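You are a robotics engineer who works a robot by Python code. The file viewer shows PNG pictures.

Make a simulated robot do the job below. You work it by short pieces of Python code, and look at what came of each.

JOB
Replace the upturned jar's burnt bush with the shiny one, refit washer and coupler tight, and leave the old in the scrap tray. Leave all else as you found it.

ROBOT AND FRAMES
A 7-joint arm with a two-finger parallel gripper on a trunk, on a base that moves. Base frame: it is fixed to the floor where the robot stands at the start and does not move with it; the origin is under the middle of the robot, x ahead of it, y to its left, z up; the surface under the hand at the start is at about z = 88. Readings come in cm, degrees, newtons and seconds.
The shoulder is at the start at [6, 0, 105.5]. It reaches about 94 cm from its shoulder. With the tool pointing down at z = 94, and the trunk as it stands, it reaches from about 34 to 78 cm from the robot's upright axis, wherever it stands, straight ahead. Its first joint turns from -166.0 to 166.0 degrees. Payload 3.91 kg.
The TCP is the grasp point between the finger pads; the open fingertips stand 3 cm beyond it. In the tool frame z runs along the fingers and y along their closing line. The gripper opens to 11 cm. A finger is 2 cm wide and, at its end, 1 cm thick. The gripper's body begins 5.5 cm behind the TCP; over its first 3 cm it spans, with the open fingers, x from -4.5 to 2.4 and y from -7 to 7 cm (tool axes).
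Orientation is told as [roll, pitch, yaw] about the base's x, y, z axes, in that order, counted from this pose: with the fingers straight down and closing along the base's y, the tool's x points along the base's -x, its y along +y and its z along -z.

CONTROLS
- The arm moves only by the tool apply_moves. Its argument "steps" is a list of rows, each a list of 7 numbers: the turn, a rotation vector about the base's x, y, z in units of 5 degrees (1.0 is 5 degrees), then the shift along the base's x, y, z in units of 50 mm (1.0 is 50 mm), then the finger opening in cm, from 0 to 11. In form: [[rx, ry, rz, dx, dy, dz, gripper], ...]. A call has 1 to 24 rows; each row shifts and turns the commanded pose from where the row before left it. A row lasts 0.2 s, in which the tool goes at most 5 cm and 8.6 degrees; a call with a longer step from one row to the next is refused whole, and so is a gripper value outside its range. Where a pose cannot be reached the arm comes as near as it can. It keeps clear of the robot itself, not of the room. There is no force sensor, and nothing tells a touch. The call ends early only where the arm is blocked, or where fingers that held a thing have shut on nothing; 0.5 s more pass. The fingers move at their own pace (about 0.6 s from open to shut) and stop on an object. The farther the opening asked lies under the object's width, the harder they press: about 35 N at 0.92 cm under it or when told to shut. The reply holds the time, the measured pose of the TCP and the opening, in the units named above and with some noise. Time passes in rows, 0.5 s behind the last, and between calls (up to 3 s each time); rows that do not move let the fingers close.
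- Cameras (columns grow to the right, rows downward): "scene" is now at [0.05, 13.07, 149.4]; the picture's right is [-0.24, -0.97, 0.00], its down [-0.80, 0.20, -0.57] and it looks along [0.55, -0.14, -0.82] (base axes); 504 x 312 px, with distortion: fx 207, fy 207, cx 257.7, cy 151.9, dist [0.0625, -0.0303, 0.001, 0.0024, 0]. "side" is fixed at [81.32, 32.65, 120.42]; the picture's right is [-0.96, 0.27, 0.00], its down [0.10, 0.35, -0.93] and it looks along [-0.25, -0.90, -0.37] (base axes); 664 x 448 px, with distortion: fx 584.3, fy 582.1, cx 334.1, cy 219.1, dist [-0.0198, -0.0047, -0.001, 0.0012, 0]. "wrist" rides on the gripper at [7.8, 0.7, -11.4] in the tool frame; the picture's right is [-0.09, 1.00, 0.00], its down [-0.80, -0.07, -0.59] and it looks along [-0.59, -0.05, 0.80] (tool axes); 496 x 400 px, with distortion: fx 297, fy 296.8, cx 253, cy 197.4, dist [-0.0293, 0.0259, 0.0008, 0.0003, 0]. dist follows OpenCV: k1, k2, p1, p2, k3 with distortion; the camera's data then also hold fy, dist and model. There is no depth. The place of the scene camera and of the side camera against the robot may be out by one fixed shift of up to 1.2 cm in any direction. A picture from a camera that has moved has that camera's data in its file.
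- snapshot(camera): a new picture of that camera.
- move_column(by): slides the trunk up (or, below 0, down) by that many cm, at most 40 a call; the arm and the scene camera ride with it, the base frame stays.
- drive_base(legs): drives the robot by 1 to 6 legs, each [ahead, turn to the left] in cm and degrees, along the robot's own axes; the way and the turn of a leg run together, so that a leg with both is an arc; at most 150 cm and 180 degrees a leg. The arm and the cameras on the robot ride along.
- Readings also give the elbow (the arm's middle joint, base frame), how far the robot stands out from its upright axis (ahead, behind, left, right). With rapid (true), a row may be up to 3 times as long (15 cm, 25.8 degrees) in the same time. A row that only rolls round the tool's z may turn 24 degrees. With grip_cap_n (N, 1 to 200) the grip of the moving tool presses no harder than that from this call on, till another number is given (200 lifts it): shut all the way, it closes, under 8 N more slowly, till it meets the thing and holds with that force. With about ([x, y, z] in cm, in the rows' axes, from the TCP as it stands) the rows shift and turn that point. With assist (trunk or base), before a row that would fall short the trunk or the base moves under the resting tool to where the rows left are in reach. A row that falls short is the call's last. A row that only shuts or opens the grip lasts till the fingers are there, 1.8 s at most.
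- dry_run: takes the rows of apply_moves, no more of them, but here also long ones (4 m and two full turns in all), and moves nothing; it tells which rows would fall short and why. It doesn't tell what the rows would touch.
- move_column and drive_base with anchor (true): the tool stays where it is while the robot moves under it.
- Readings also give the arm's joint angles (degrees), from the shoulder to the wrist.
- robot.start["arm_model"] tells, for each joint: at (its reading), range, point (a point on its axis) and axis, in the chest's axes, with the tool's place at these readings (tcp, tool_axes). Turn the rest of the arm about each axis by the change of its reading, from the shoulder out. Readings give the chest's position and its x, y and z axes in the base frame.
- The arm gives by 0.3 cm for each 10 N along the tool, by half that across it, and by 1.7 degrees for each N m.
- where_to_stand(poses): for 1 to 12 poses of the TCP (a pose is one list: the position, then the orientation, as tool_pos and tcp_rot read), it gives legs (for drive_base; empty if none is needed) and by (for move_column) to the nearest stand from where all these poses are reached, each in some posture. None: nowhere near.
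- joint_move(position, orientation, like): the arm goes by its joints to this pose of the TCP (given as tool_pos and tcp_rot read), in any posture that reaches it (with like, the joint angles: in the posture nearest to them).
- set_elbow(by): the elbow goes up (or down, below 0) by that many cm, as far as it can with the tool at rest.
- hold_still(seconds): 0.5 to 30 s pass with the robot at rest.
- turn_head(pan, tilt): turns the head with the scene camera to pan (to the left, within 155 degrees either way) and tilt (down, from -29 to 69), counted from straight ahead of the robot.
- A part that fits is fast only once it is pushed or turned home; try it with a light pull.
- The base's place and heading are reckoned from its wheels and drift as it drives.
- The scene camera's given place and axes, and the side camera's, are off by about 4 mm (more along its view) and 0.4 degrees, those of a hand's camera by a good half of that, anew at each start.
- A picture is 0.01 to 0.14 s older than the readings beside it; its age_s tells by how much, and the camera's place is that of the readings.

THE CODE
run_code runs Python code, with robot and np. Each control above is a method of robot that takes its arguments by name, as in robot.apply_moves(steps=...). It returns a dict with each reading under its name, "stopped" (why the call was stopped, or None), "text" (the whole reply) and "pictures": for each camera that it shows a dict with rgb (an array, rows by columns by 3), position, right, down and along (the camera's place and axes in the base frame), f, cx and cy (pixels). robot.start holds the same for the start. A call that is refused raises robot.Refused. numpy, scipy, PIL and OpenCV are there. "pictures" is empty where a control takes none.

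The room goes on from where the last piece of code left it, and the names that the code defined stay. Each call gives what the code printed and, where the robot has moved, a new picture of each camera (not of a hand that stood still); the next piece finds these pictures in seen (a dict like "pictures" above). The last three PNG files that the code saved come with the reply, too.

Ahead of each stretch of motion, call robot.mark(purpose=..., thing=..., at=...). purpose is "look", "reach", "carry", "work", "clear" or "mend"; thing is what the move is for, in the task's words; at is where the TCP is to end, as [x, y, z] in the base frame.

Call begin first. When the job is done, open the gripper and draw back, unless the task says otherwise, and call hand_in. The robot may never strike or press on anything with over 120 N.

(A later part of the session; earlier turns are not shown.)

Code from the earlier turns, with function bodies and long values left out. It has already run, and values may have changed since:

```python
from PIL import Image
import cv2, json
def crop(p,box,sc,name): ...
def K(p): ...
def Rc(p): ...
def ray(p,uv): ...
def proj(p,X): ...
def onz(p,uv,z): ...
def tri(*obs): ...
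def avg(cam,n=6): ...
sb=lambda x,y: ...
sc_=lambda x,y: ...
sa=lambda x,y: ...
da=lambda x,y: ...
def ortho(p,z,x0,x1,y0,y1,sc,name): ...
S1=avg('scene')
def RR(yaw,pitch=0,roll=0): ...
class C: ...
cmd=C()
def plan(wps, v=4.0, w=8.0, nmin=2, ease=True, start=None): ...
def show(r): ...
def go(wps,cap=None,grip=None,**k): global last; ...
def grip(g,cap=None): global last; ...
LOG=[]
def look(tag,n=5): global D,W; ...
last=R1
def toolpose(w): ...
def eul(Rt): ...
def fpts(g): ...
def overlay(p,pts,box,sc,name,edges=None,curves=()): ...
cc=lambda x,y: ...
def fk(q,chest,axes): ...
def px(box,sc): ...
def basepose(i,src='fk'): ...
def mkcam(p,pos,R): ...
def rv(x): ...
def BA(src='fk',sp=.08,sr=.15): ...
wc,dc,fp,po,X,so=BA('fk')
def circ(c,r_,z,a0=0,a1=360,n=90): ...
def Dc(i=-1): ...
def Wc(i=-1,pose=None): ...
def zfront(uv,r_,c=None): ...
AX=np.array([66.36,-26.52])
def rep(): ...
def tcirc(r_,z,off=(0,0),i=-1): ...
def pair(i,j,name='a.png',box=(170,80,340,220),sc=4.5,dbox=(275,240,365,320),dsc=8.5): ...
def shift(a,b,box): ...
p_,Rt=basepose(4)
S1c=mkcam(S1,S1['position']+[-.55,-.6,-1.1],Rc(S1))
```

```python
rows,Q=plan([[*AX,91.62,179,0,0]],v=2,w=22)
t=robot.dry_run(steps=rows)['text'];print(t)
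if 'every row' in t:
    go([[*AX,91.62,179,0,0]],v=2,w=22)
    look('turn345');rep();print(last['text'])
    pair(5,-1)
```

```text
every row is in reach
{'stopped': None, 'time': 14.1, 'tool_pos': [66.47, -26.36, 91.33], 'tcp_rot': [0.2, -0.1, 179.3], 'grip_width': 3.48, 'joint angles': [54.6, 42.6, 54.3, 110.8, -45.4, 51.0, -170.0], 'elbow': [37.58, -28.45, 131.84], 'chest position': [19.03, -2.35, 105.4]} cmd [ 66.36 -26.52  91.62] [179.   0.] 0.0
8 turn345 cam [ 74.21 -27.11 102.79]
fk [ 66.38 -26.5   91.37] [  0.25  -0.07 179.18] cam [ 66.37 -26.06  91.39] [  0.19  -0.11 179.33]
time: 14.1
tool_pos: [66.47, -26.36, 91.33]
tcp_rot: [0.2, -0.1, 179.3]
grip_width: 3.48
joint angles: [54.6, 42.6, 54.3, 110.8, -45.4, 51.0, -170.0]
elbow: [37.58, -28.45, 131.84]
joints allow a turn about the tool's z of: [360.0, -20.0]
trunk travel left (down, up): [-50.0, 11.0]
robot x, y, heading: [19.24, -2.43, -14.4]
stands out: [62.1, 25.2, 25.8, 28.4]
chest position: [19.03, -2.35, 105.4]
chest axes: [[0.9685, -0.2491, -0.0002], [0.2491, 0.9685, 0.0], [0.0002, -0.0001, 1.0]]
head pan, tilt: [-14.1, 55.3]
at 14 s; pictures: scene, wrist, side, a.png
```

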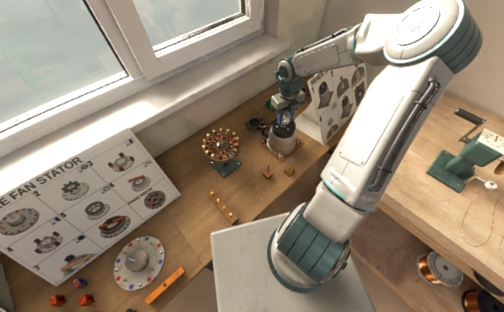

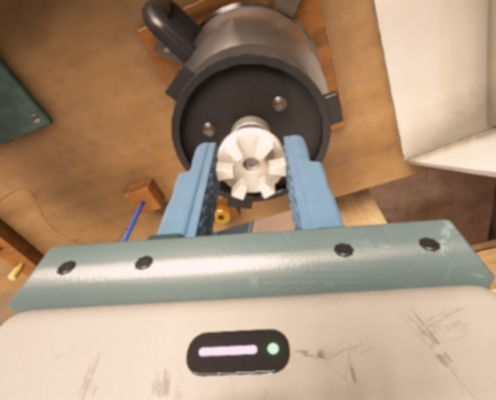

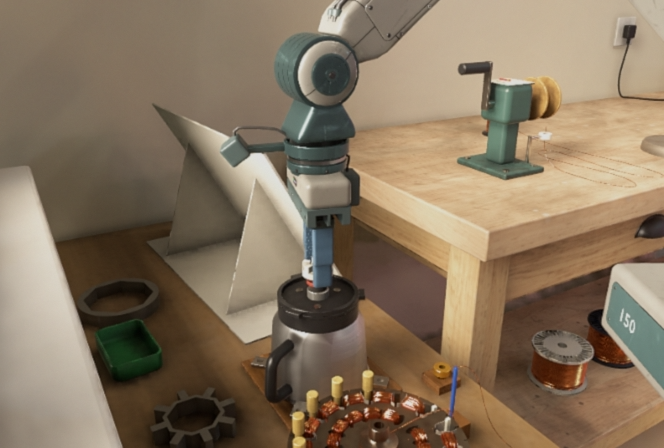

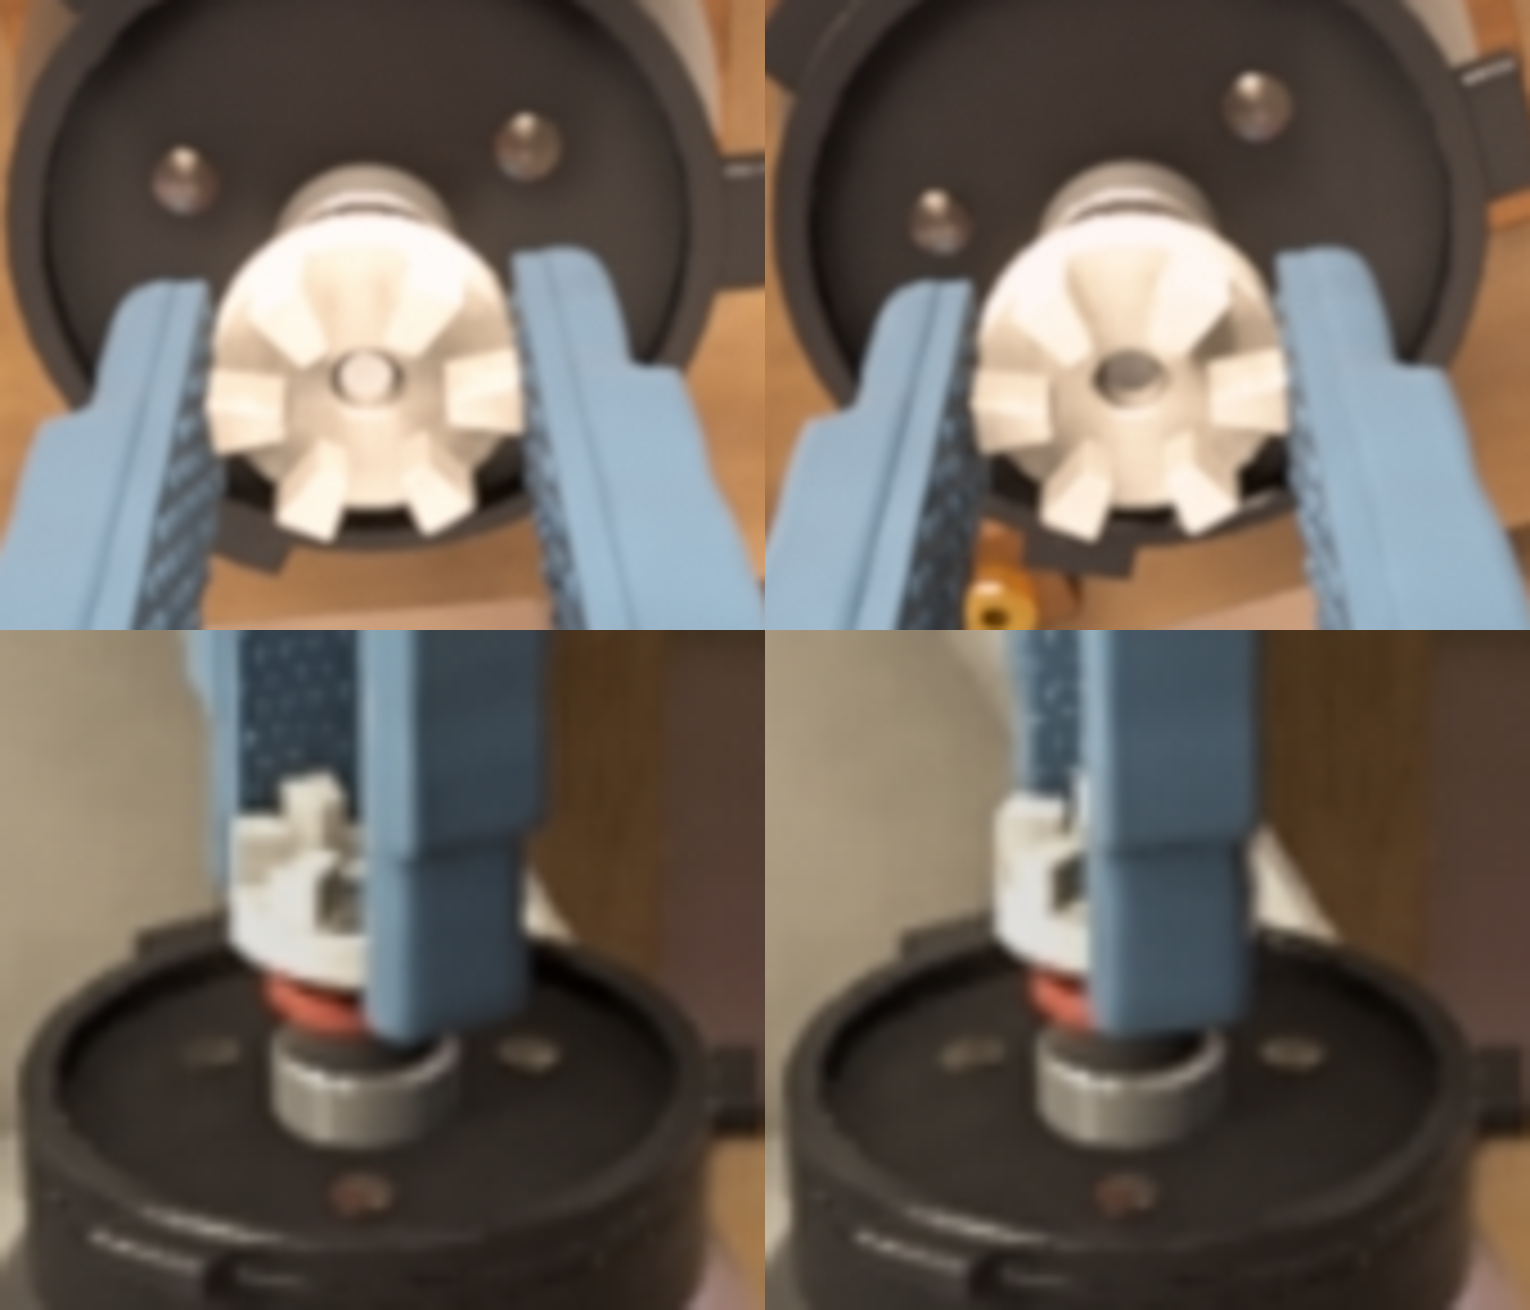

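```python
def regrip(yaw,z,g=4.8,cap=None):
    global last
    rows=[[0,0,0,0,0,float((z-cmd.p[2])/5),g]]*1+[[0,0,0,0,0,0,g]]
    st=np.r_[cmd.p[:2],z,cmd.e,g]
    r2,Q=plan([[*cmd.p[:2],z,yaw,0,g]],w=23.5,start=st)
    kw={} if cap is None else {'grip_cap_n':cap}
    last=robot.apply_moves(steps=rows+r2,**kw);cmd.p=Q[-1,:3].copy();cmd.e=Q[-1,3:5].copy();cmd.g=g;show(last)
    if last['stopped']: raise RuntimeError(last['text'])
robot.mark(purpose='work',thing='coupler',at=[66.36,-26.52,91.5])
regrip(-181,91.32)
look('regrip1 open');rep()
pair(4,-1)
```

```text
{'stopped': None, 'time': 18.3, 'tool_pos': [66.4, -26.47, 91.32], 'tcp_rot': [-0.2, 0.0, 178.9], 'grip_width': 4.78, 'joint angles': [-10.5, 33.8, -31.6, 110.5, 25.6, 42.9, 130.7], 'elbow': [48.37, -7.53, 135.19], 'chest position': [19.01, -2.33, 105.43]} cmd [ 66.36 -26.52  91.32] [-181.    0.] 4.8
9 regrip1 open cam [ 74.11 -27.22 102.84]
fk [ 66.44 -26.52  91.32] [ -0.2   -0.06 178.9 ] cam [ 66.29 -26.04  91.44] [ -0.22  -0.04 178.96]
at 18 s; pictures: scene, wrist, side, a.png
```

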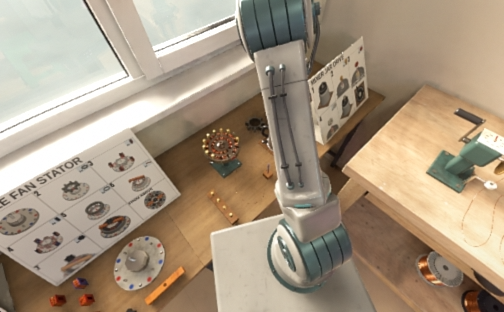

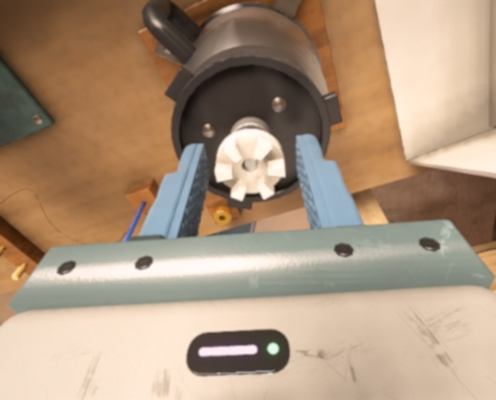

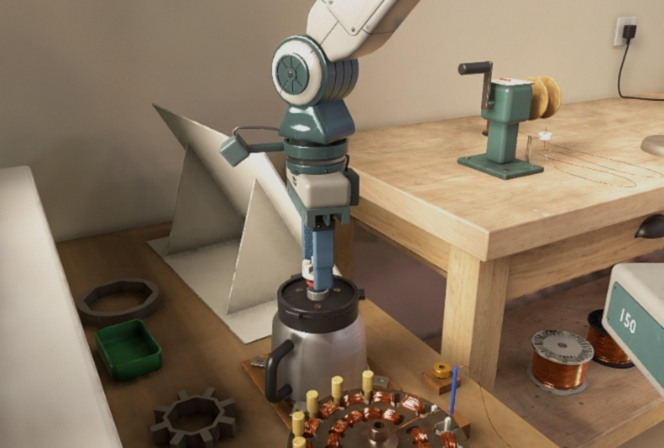

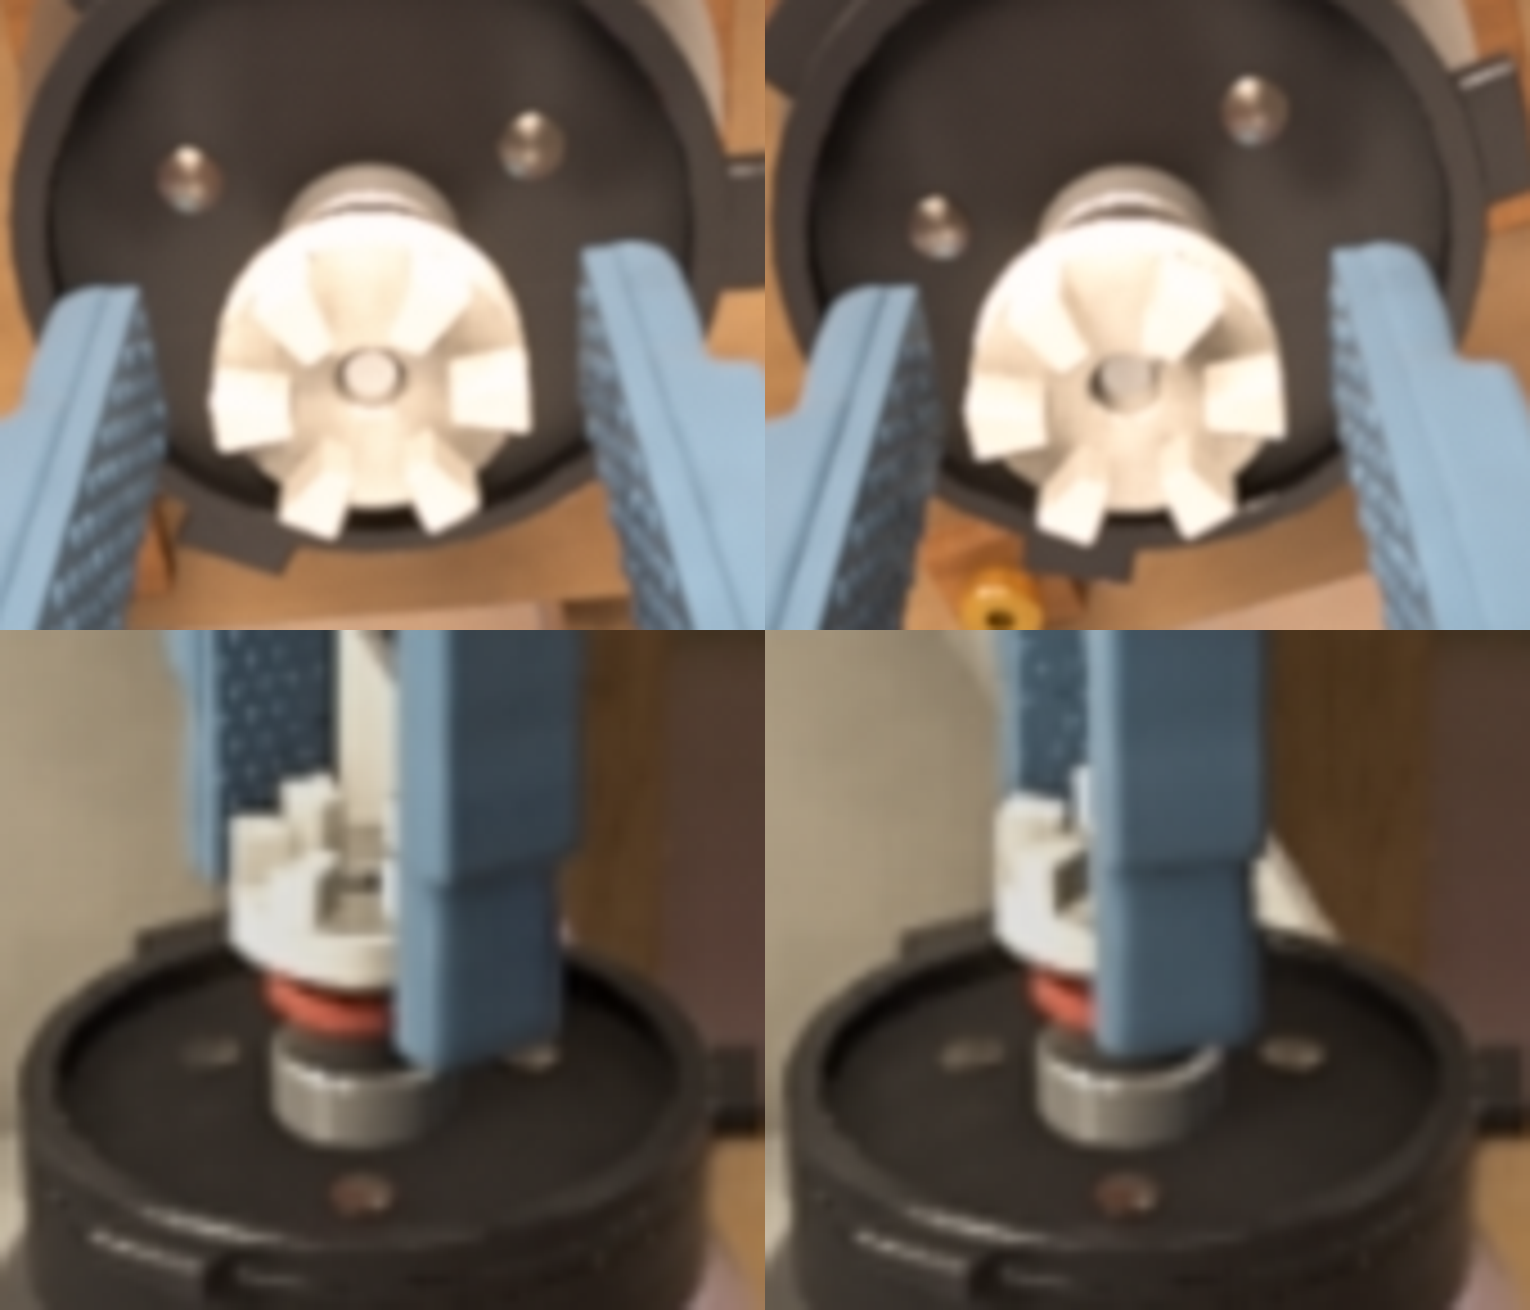

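```python
grip(0)
def fkl(): return fk(last['joint angles'],last['chest position'],last['chest axes'])[:2]
for yaw in (-121,59,179):
    zt=91.32+(yaw+181)/360*.125
    go([[*AX,zt+.35,yaw,0,0]],v=2,w=23)
    look('turn%d'%(345+181+yaw));rep()
    dz=fkl()[0][2]-zt;print('above thread',dz)
    if yaw!=179: print(shift(LOG[6]['D'],D,(305,260,328,281)),shift(LOG[6]['D'],D,(331,255,343,286)))
    if dz>.22: break
pair(6,-1)
```

```text
{'stopped': None, 'time': 19.3, 'tool_pos': [66.4, -26.42, 91.31], 'tcp_rot': [-0.2, 0.0, 179.0], 'grip_width': 3.46, 'joint angles': [-10.6, 33.8, -31.6, 110.6, 25.5, 42.8, 130.7], 'elbow': [48.48, -7.55, 135.27], 'chest position': [19.01, -2.33, 105.43]} cmd [ 66.36 -26.52  91.32] [-181.    0.] 0
{'stopped': None, 'time': 20.5, 'tool_pos': [66.38, -26.46, 91.19], 'tcp_rot': [-0.1, -0.1, -120.6], 'grip_width': 3.46, 'joint angles': [0.2, 31.0, -17.5, 110.7, 13.5, 40.5, 80.5], 'elbow': [46.38, -10.45, 136.49], 'chest position': [19.04, -2.33, 105.42]} cmd [ 66.36 -26.52  91.69] [-121.    0.] 0.0
10 turn405 cam [ 71.   -19.89 102.66]
fk [ 66.35 -26.46  91.32] [  -0.24   -0.21 -120.62] cam [ 66.12 -26.12  91.27] [  -0.23   -0.1  -120.47]
above thread -0.023504955877115208
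(array([ 0.15, -1.01]), 0.968) (array([-0.08, -0.7 ]), 0.997)
{'stopped': None, 'time': 22.8, 'tool_pos': [66.35, -26.54, 91.43], 'tcp_rot': [-0.4, 0.1, 59.2], 'grip_width': 3.46, 'joint angles': [35.5, 32.3, 27.0, 111.1, -21.9, 41.4, -69.0], 'elbow': [40.93, -20.33, 135.71], 'chest position': [19.05, -2.37, 105.42]} cmd [ 66.36 -26.52  91.75] [59.  0.] 0.0
11 turn585 cam [ 61.75 -32.48 102.91]
fk [ 66.28 -26.55  91.36] [-0.21  0.23 59.08] cam [ 66.65 -26.33  91.48] [-0.29  0.2  59.15]
above thread -0.0447214414537882
(array([ 0.24, -1.54]), 0.97) (array([ 0.17, -1.41]), 0.995)
{'stopped': None, 'time': 24.5, 'tool_pos': [66.42, -26.45, 91.48], 'tcp_rot': [0.2, -0.2, 179.3], 'grip_width': 3.46, 'joint angles': [56.4, 44.4, 57.4, 110.7, -47.9, 52.9, -168.1], 'elbow': [36.87, -29.59, 131.34], 'chest position': [19.07, -2.35, 105.44]} cmd [ 66.36 -26.52  91.79] [179.   0.] 0.0
12 turn705 cam [ 74.29 -26.98 102.95]
fk [ 66.44 -26.45  91.48] [  0.13  -0.16 179.21] cam [ 66.43 -25.9   91.57] [  0.1   -0.2  179.24]
above thread 0.033323061792955855
at 25 s; pictures: scene, wrist, side, a.png
```

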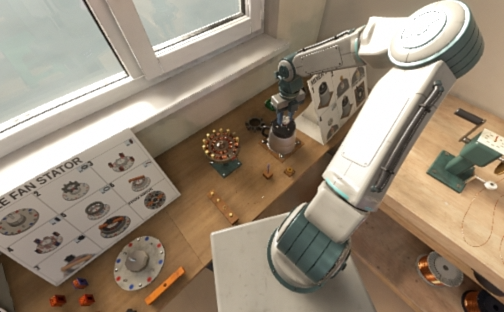

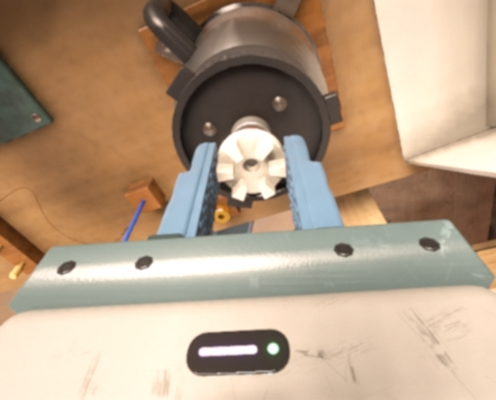

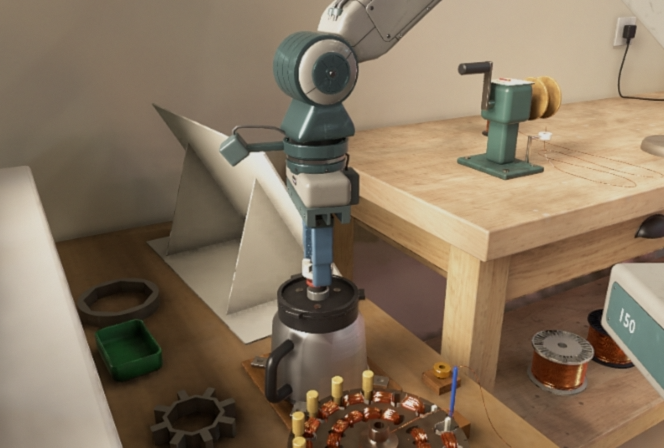

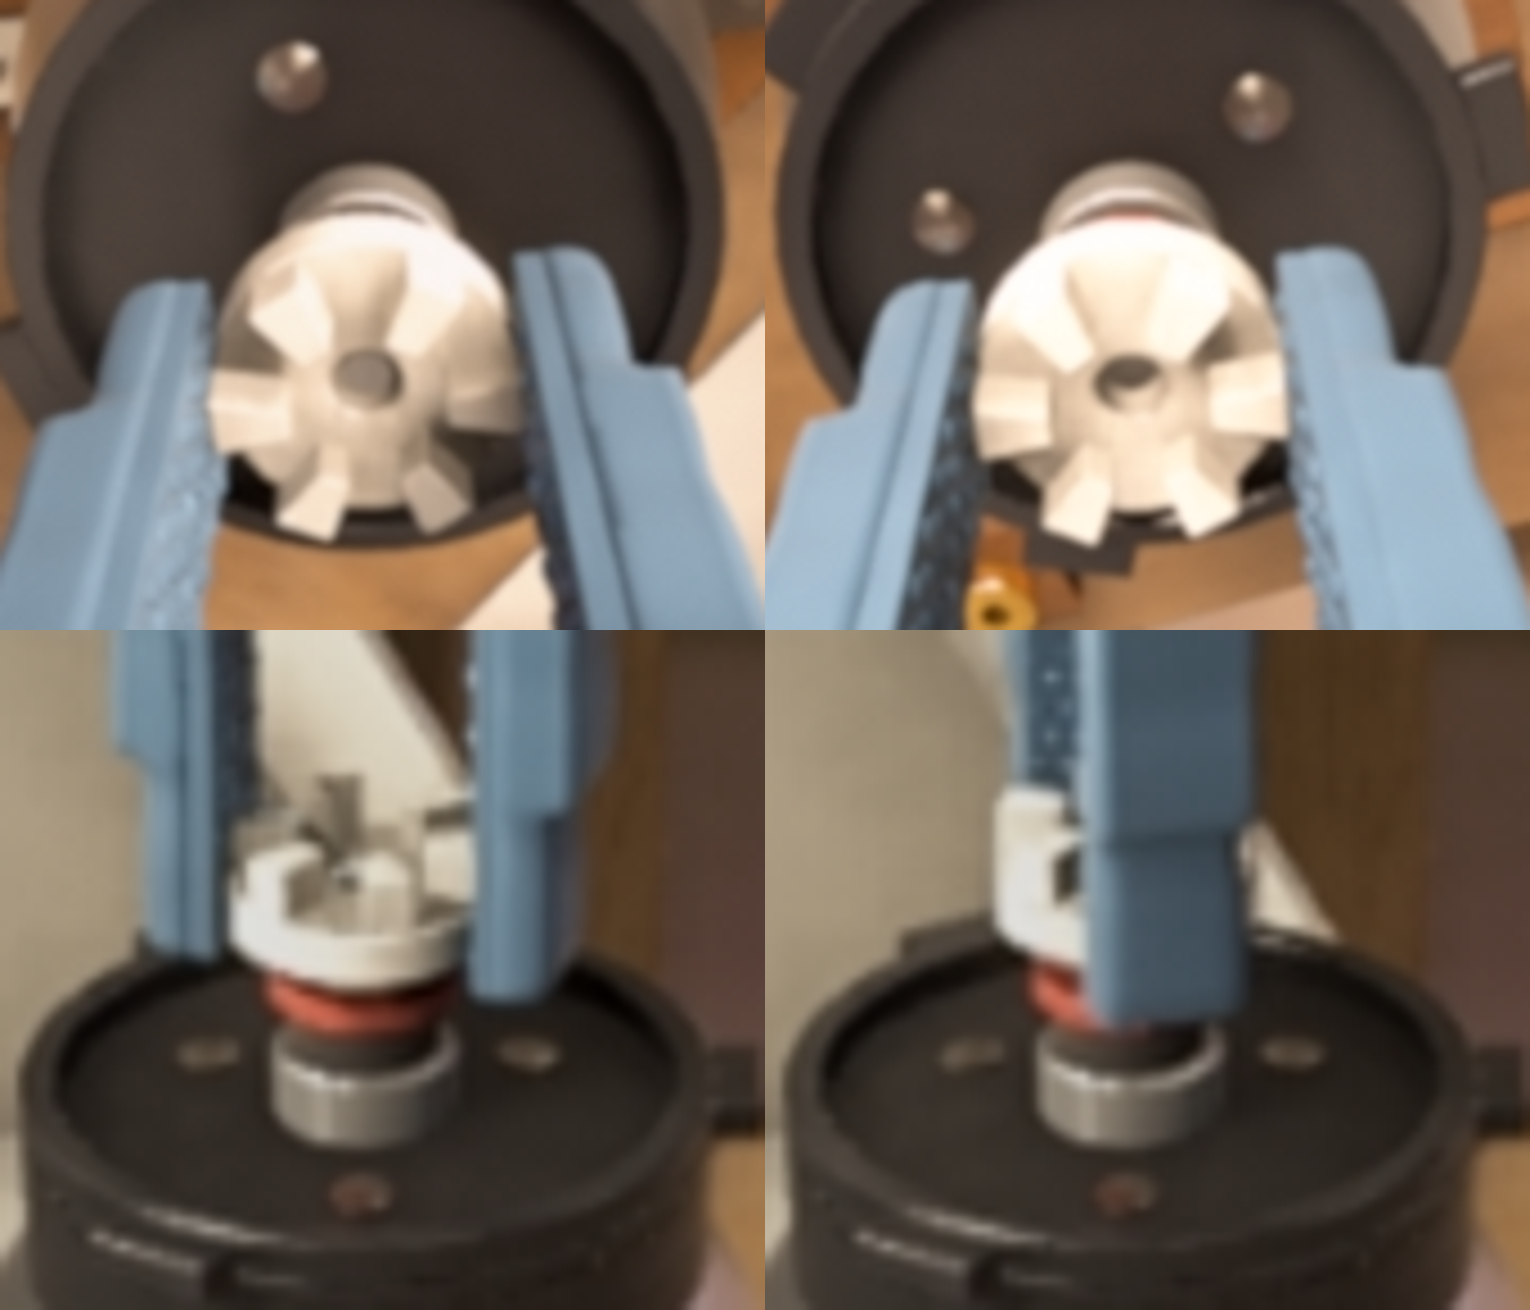

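```python
robot.mark(purpose='work',thing='coupler',at=[66.36,-26.52,91.8])
regrip(-181,91.46)
grip(0)
for yaw in (-121,59,179):
    zt=91.46+(yaw+181)/360*.125
    go([[*AX,zt+.35,yaw,0,0]],v=2,w=23)
    look('turn%d'%(705+181+yaw));rep()
    dz=fkl()[0][2]-zt;print('above thread',dz)
    if yaw!=179: print(shift(LOG[6]['D'],D,(305,260,328,281)),shift(LOG[6]['D'],D,(331,255,343,286)))
    if dz>.15: break
pair(6,-1)
```

```text
{'stopped': None, 'time': 28.8, 'tool_pos': [66.45, -26.48, 91.48], 'tcp_rot': [0.0, -0.2, 178.9], 'grip_width': 4.79, 'joint angles': [-9.6, 33.1, -30.1, 110.6, 23.8, 42.6, 132.4], 'elbow': [48.17, -7.77, 135.14], 'chest position': [19.03, -2.33, 105.47]} cmd [ 66.36 -26.52  91.46] [-181.    0.] 4.8
{'stopped': None, 'time': 29.7, 'tool_pos': [66.44, -26.5, 91.48], 'tcp_rot': [0.0, -0.1, 179.1], 'grip_width': 3.49, 'joint angles': [-9.5, 33.2, -30.0, 110.6, 23.7, 42.6, 132.2], 'elbow': [48.17, -7.77, 135.14], 'chest position': [19.01, -2.34, 105.47]} cmd [ 66.36 -26.52  91.46] [-181.    0.] 0
{'stopped': None, 'time': 30.9, 'tool_pos': [66.43, -26.47, 91.5], 'tcp_rot': [-0.1, -0.2, -120.6], 'grip_width': 3.49, 'joint angles': [1.4, 30.5, -15.9, 110.8, 12.0, 40.4, 81.8], 'elbow': [46.12, -10.89, 136.28], 'chest position': [19.05, -2.36, 105.46]} cmd [ 66.36 -26.52  91.83] [-121.    0.] 0.0
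13 turn765 cam [ 70.93 -19.88 102.83]
fk [ 66.33 -26.46  91.55] [  -0.13   -0.26 -120.62] cam [ 66.04 -26.12  91.44] [  -0.18   -0.14 -120.57]
above thread 0.07072507467719902
(array([ 0.25, -2.  ]), 0.958) (array([ 0.03, -2.49]), 0.994)
{'stopped': None, 'time': 33.2, 'tool_pos': [66.44, -26.48, 91.53], 'tcp_rot': [-0.2, 0.2, 59.3], 'grip_width': 3.49, 'joint angles': [36.4, 32.3, 28.3, 110.9, -22.5, 42.1, -68.7], 'elbow': [40.9, -20.7, 135.78], 'chest position': [19.03, -2.34, 105.31]} cmd [ 66.36 -26.52  91.89] [59.  0.] 0.0
14 turn945 cam [ 61.91 -32.56 103.12]
fk [ 66.33 -26.46  91.54] [-0.12  0.17 59.37] cam [ 66.75 -26.37  91.68] [-0.05  0.2  59.34]
above thread 0.0009881697188518501
(array([ 0.05, -2.52]), 0.942) (array([ 0.  , -3.16]), 0.988)
{'stopped': None, 'time': 34.9, 'tool_pos': [66.48, -26.46, 91.58], 'tcp_rot': [0.0, 0.0, 179.5], 'grip_width': 3.49, 'joint angles': [57.3, 44.9, 58.6, 110.8, -48.7, 53.4, -167.9], 'elbow': [37.16, -29.54, 131.05], 'chest position': [19.04, -2.44, 105.49]} cmd [ 66.36 -26.52  91.93] [179.   0.] 0.0
15 turn1065 cam [ 74.07 -27.01 103.12]
fk [ 66.37 -26.59  91.67] [  0.08   0.05 179.51] cam [ 66.27 -25.96  91.7 ] [  0.04   0.1  179.54]
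above thread 0.08632759029514148
at 35 s; pictures: scene, wrist, side, a.png
```

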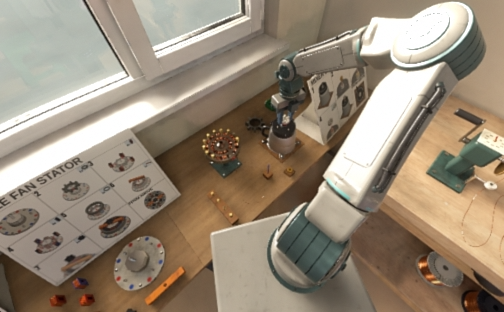

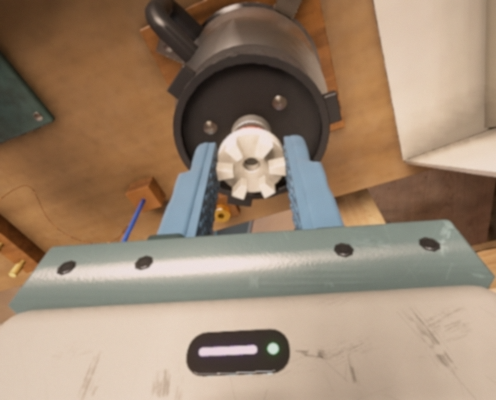

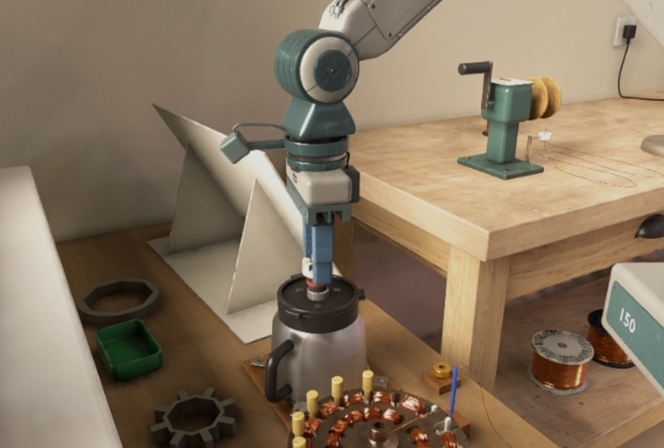

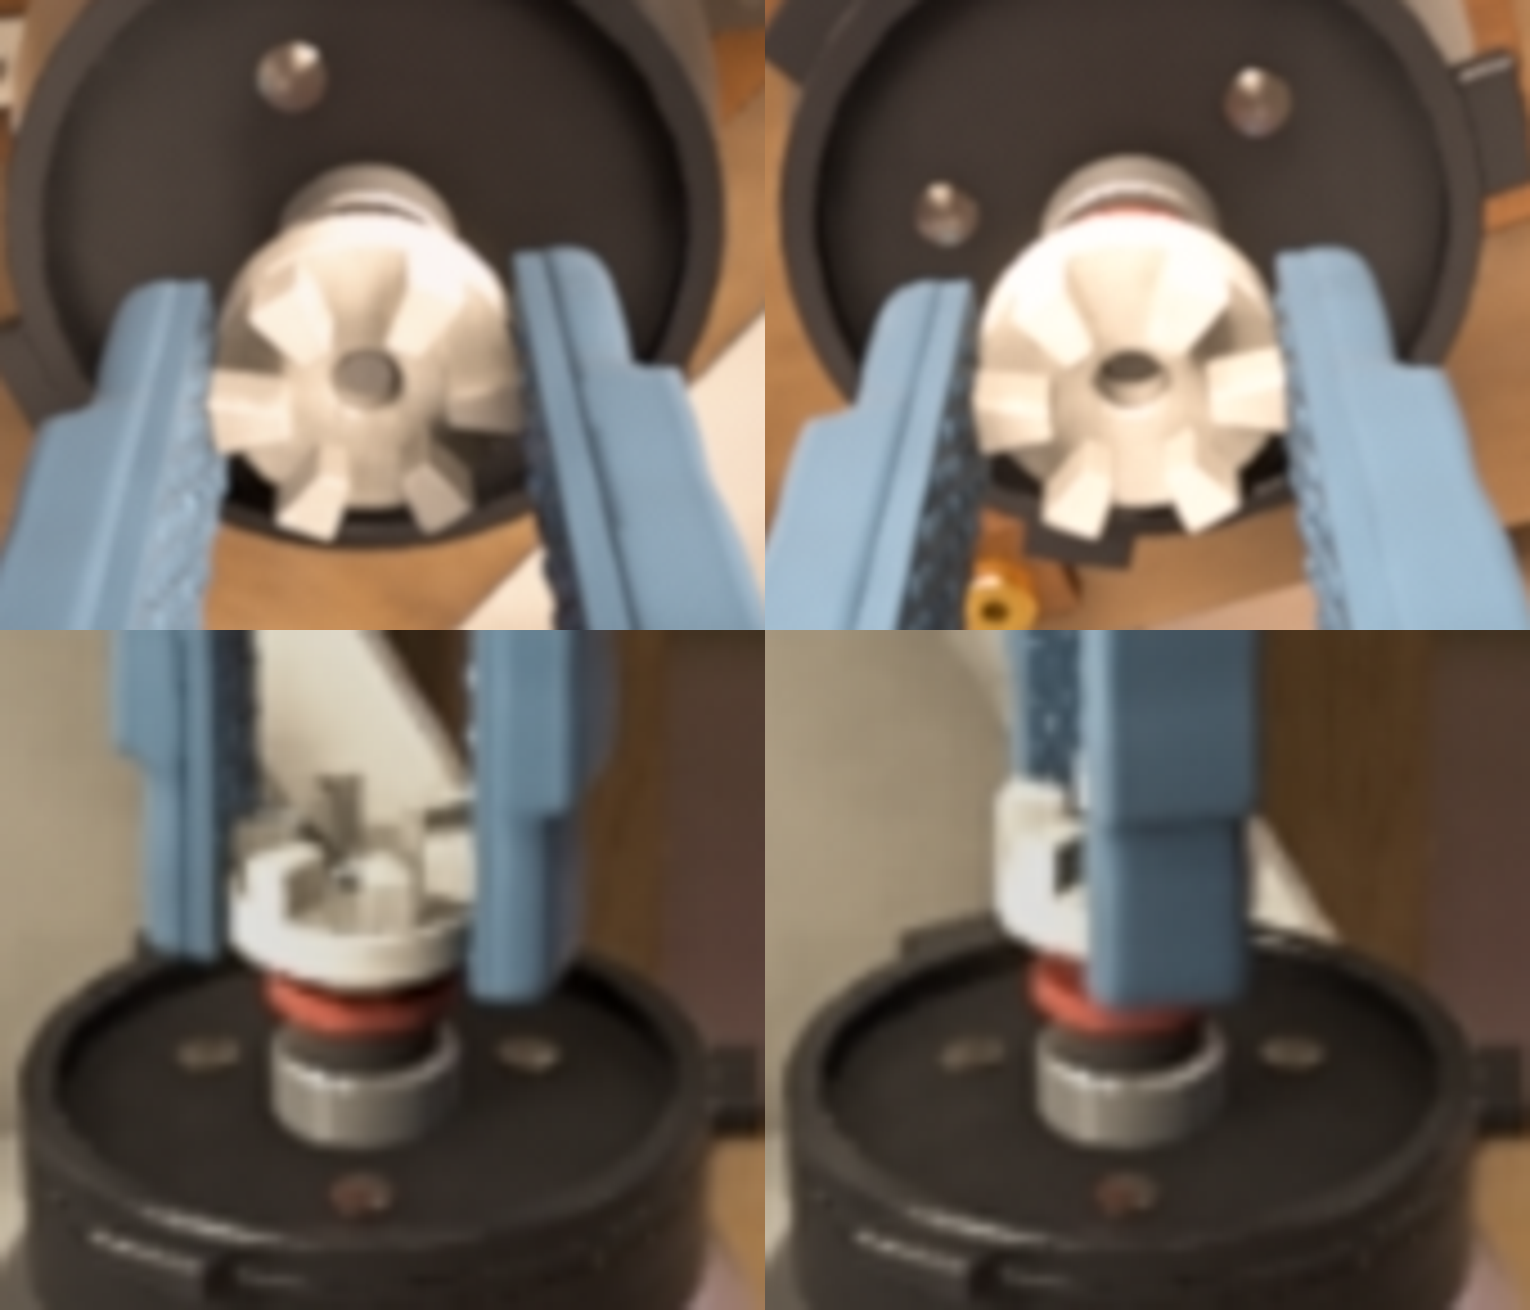

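```python
for i in (12,15): print(shift(LOG[8]['D'],LOG[i]['D'],(299,254,311,274)),shift(LOG[8]['D'],LOG[i]['D'],(290,180,355,230)))
print(last['text'])
rows,Q=plan([[*AX,91.95,199,0,0]],v=2,w=22)
print(robot.dry_run(steps=rows)['text'])
pair(7,14)
```

```text
(array([-0.04, -0.85]), 0.99) (array([-0.46, -0.98]), 0.997)
(array([ 0.06, -1.81]), 0.982) (array([ 0.04, -2.94]), 0.991)
time: 34.9
tool_pos: [66.48, -26.46, 91.58]
tcp_rot: [0.0, 0.0, 179.5]
grip_width: 3.49
joint angles: [57.3, 44.9, 58.6, 110.8, -48.7, 53.4, -167.9]
elbow: [37.16, -29.54, 131.05]
joints allow a turn about the tool's z of: [360.0, -20.0]
trunk travel left (down, up): [-50.0, 11.0]
robot x, y, heading: [19.24, -2.43, -14.4]
stands out: [62.1, 25.2, 25.8, 30.1]
chest position: [19.04, -2.44, 105.49]
chest axes: [[0.9685, -0.249, -0.0005], [0.249, 0.9685, 0.0], [0.0005, -0.0002, 1.0]]
head pan, tilt: [-14.1, 55.3]
every row is in reach
at 35 s; pictures: scene, wrist, side, a.png
```

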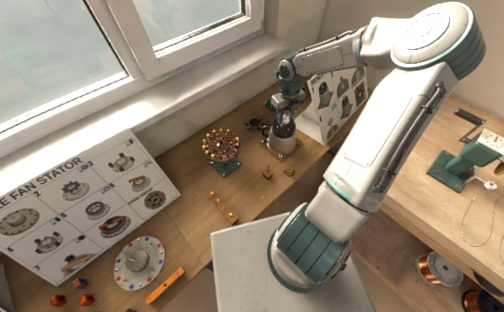

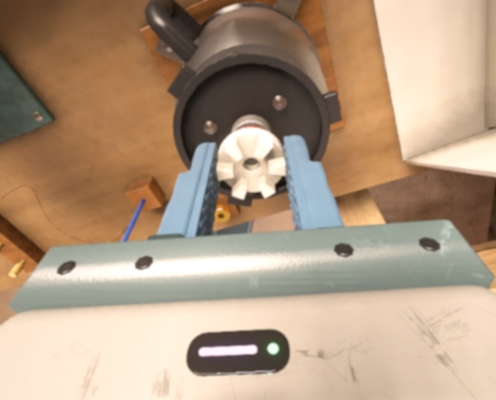

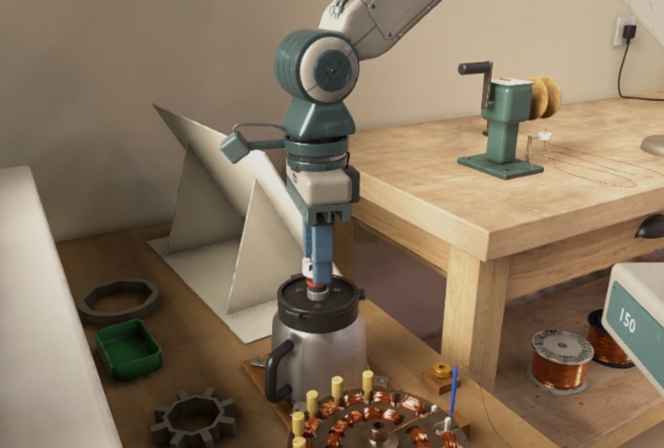

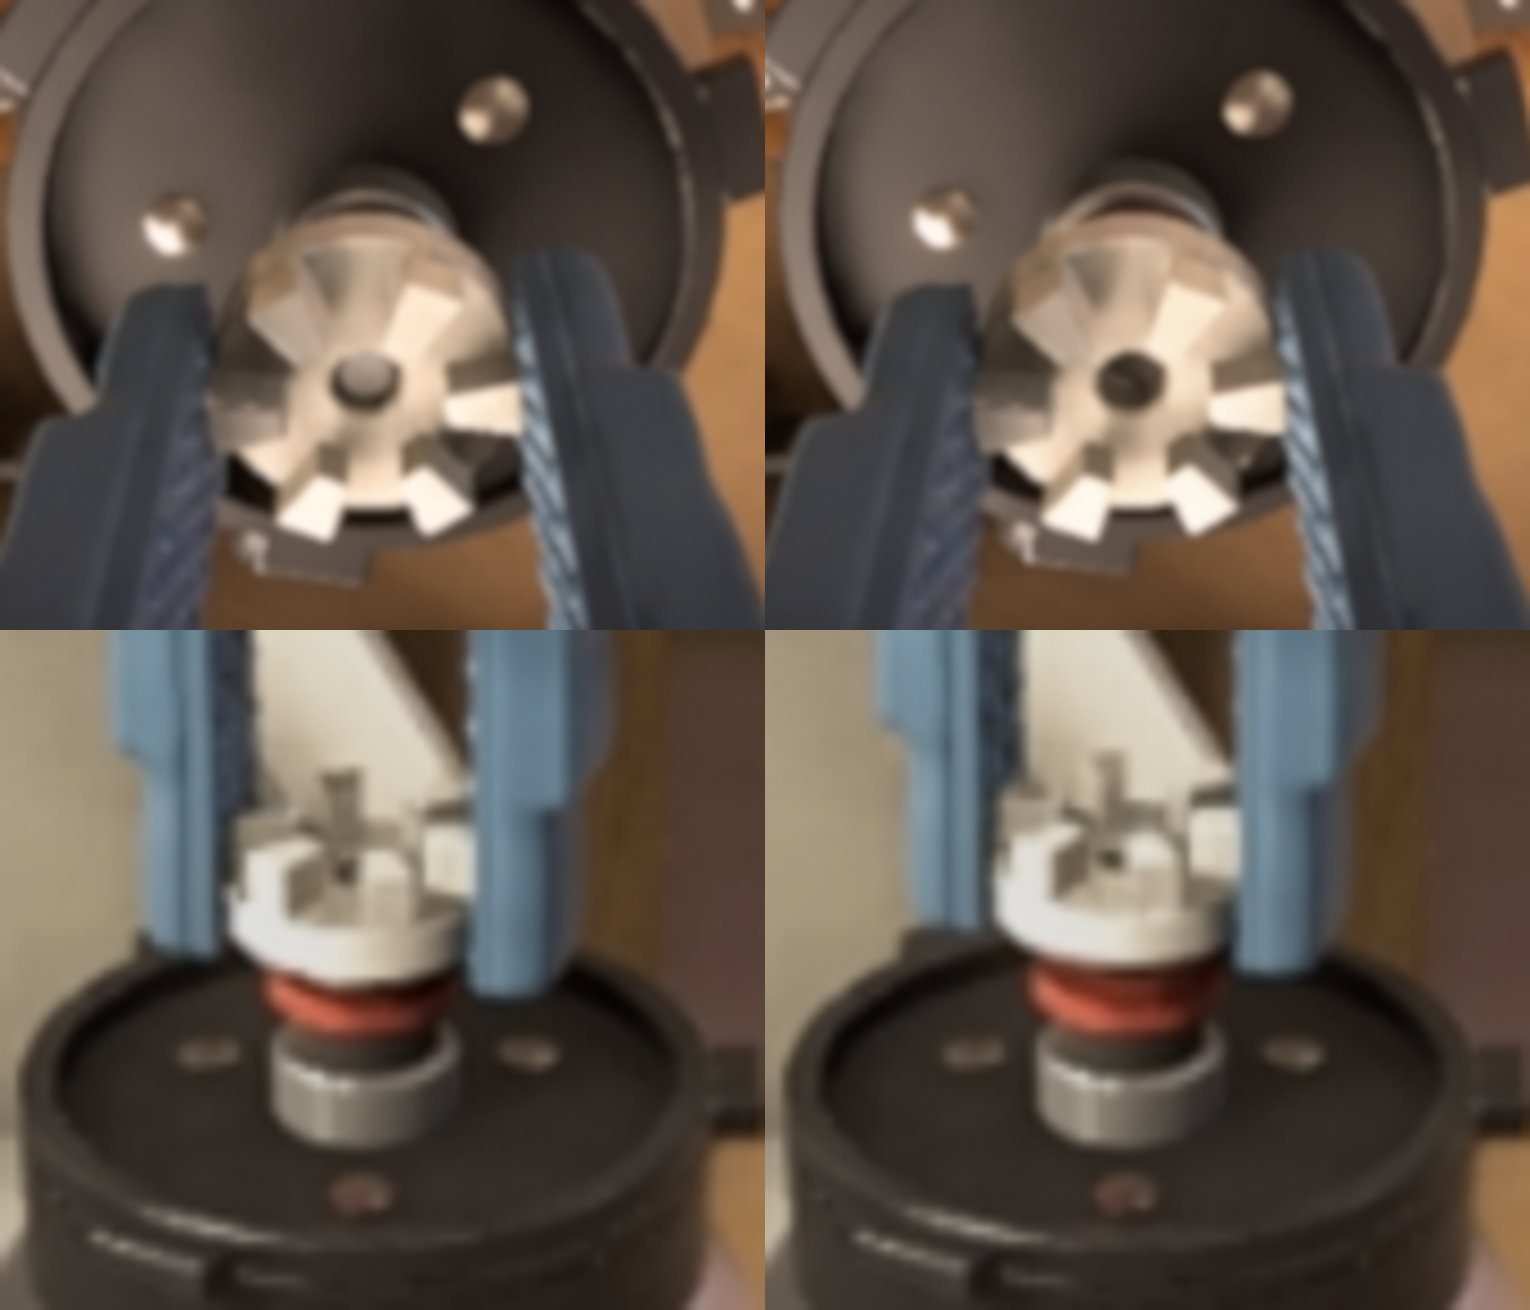

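```python
TOT=1065
def stroke(z0):
    global TOT
    robot.mark(purpose='work',thing='coupler',at=[66.36,-26.52,z0+.45])
    regrip(-181,z0)
    grip(0);zg=fkl()[0][2];T0=TOT
    for yaw in (-121,59,179):
        d=(yaw+181)/360*.125
        go([[*AX,z0+d+.35,yaw,0,0]],v=2,w=23);TOT=T0+181+yaw
        look('turn%d'%TOT);rep()
        try:
            if yaw!=179: sh=shift(LOG[6]['D'],D,(305,260,328,281));ex=(TOT-45)/360
            else: sh=shift(LOG[8]['D'],D,(299,254,311,274));ex=(TOT-345)/360
        except Exception as e_: print(e_);return True
        dz=fkl()[0][2]-zg-d;print('above thread',dz,sh,ex)
        if dz>.2 or -sh[0][1]-ex>.8: return True
    return False
print(stroke(91.53))
pair(6,-1)
```

```text
{'stopped': None, 'time': 39.2, 'tool_pos': [66.6, -26.6, 91.64], 'tcp_rot': [-0.2, -0.2, 178.9], 'grip_width': 4.79, 'joint angles': [-8.4, 32.9, -28.8, 110.4, 22.9, 42.6, 132.8], 'elbow': [47.62, -8.16, 135.69], 'chest position': [18.99, -2.42, 105.45]} cmd [ 66.36 -26.52  91.53] [-181.    0.] 4.8
{'stopped': None, 'time': 40.1, 'tool_pos': [66.42, -26.5, 91.53], 'tcp_rot': [-0.2, -0.2, 178.9], 'grip_width': 3.47, 'joint angles': [-8.4, 32.8, -28.8, 110.4, 22.9, 42.6, 132.8], 'elbow': [47.62, -8.16, 135.69], 'chest position': [19.01, -2.42, 105.45]} cmd [ 66.36 -26.52  91.53] [-181.    0.] 0
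{'stopped': None, 'time': 41.3, 'tool_pos': [66.48, -26.44, 91.69], 'tcp_rot': [-0.1, 0.0, -120.5], 'grip_width': 3.47, 'joint angles': [2.3, 30.3, -14.7, 110.8, 11.3, 40.4, 82.3], 'elbow': [45.94, -11.51, 136.62], 'chest position': [19.07, -2.46, 105.44]} cmd [ 66.36 -26.52  91.9 ] [-121.    0.] 0.0
16 turn1125 cam [ 70.92 -19.89 103.01]
fk [ 66.38 -26.47  91.56] [  -0.17   -0.07 -120.47] cam [ 66.05 -26.09  91.59] [  -0.2     0.06 -120.6 ]
above thread -0.08075998406510128 (array([ 0.18, -3.02]), 0.939) 3.0
{'stopped': None, 'time': 43.7, 'tool_pos': [66.36, -26.48, 91.72], 'tcp_rot': [0.2, 0.1, 59.4], 'grip_width': 3.47, 'joint angles': [38.5, 33.0, 30.9, 110.7, -24.2, 43.0, -67.4], 'elbow': [40.52, -21.67, 135.76], 'chest position': [19.03, -2.34, 105.29]} cmd [ 66.36 -26.52  91.96] [59.  0.] 0.0
17 turn1305 cam [ 61.74 -32.62 103.16]
fk [ 66.27 -26.49  91.53] [ 0.25  0.02 59.37] cam [ 66.56 -26.4   91.73] [ 0.13  0.11 59.36]
above thread -0.18030336312293588 (array([ 0.27, -3.55]), 0.939) 3.5
{'stopped': None, 'time': 45.4, 'tool_pos': [66.42, -26.38, 91.84], 'tcp_rot': [0.3, 0.0, 179.4], 'grip_width': 3.47, 'joint angles': [57.6, 45.1, 59.4, 110.9, -49.3, 53.9, -167.1], 'elbow': [36.51, -29.78, 131.1], 'chest position': [19.04, -2.39, 105.29]} cmd [ 66.36 -26.52  92.  ] [179.   0.] 0.0
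18 turn1425 cam [ 74.24 -27.   103.12]
fk [ 66.39 -26.41  91.6 ] [  0.22   0.05 179.39] cam [ 66.45 -25.97  91.69] [  0.29   0.12 179.35]
above thread -0.14718031431546308 (array([-0.04, -2.78]), 0.977) 3.0
False
at 45 s; pictures: scene, wrist, side, a.png
```

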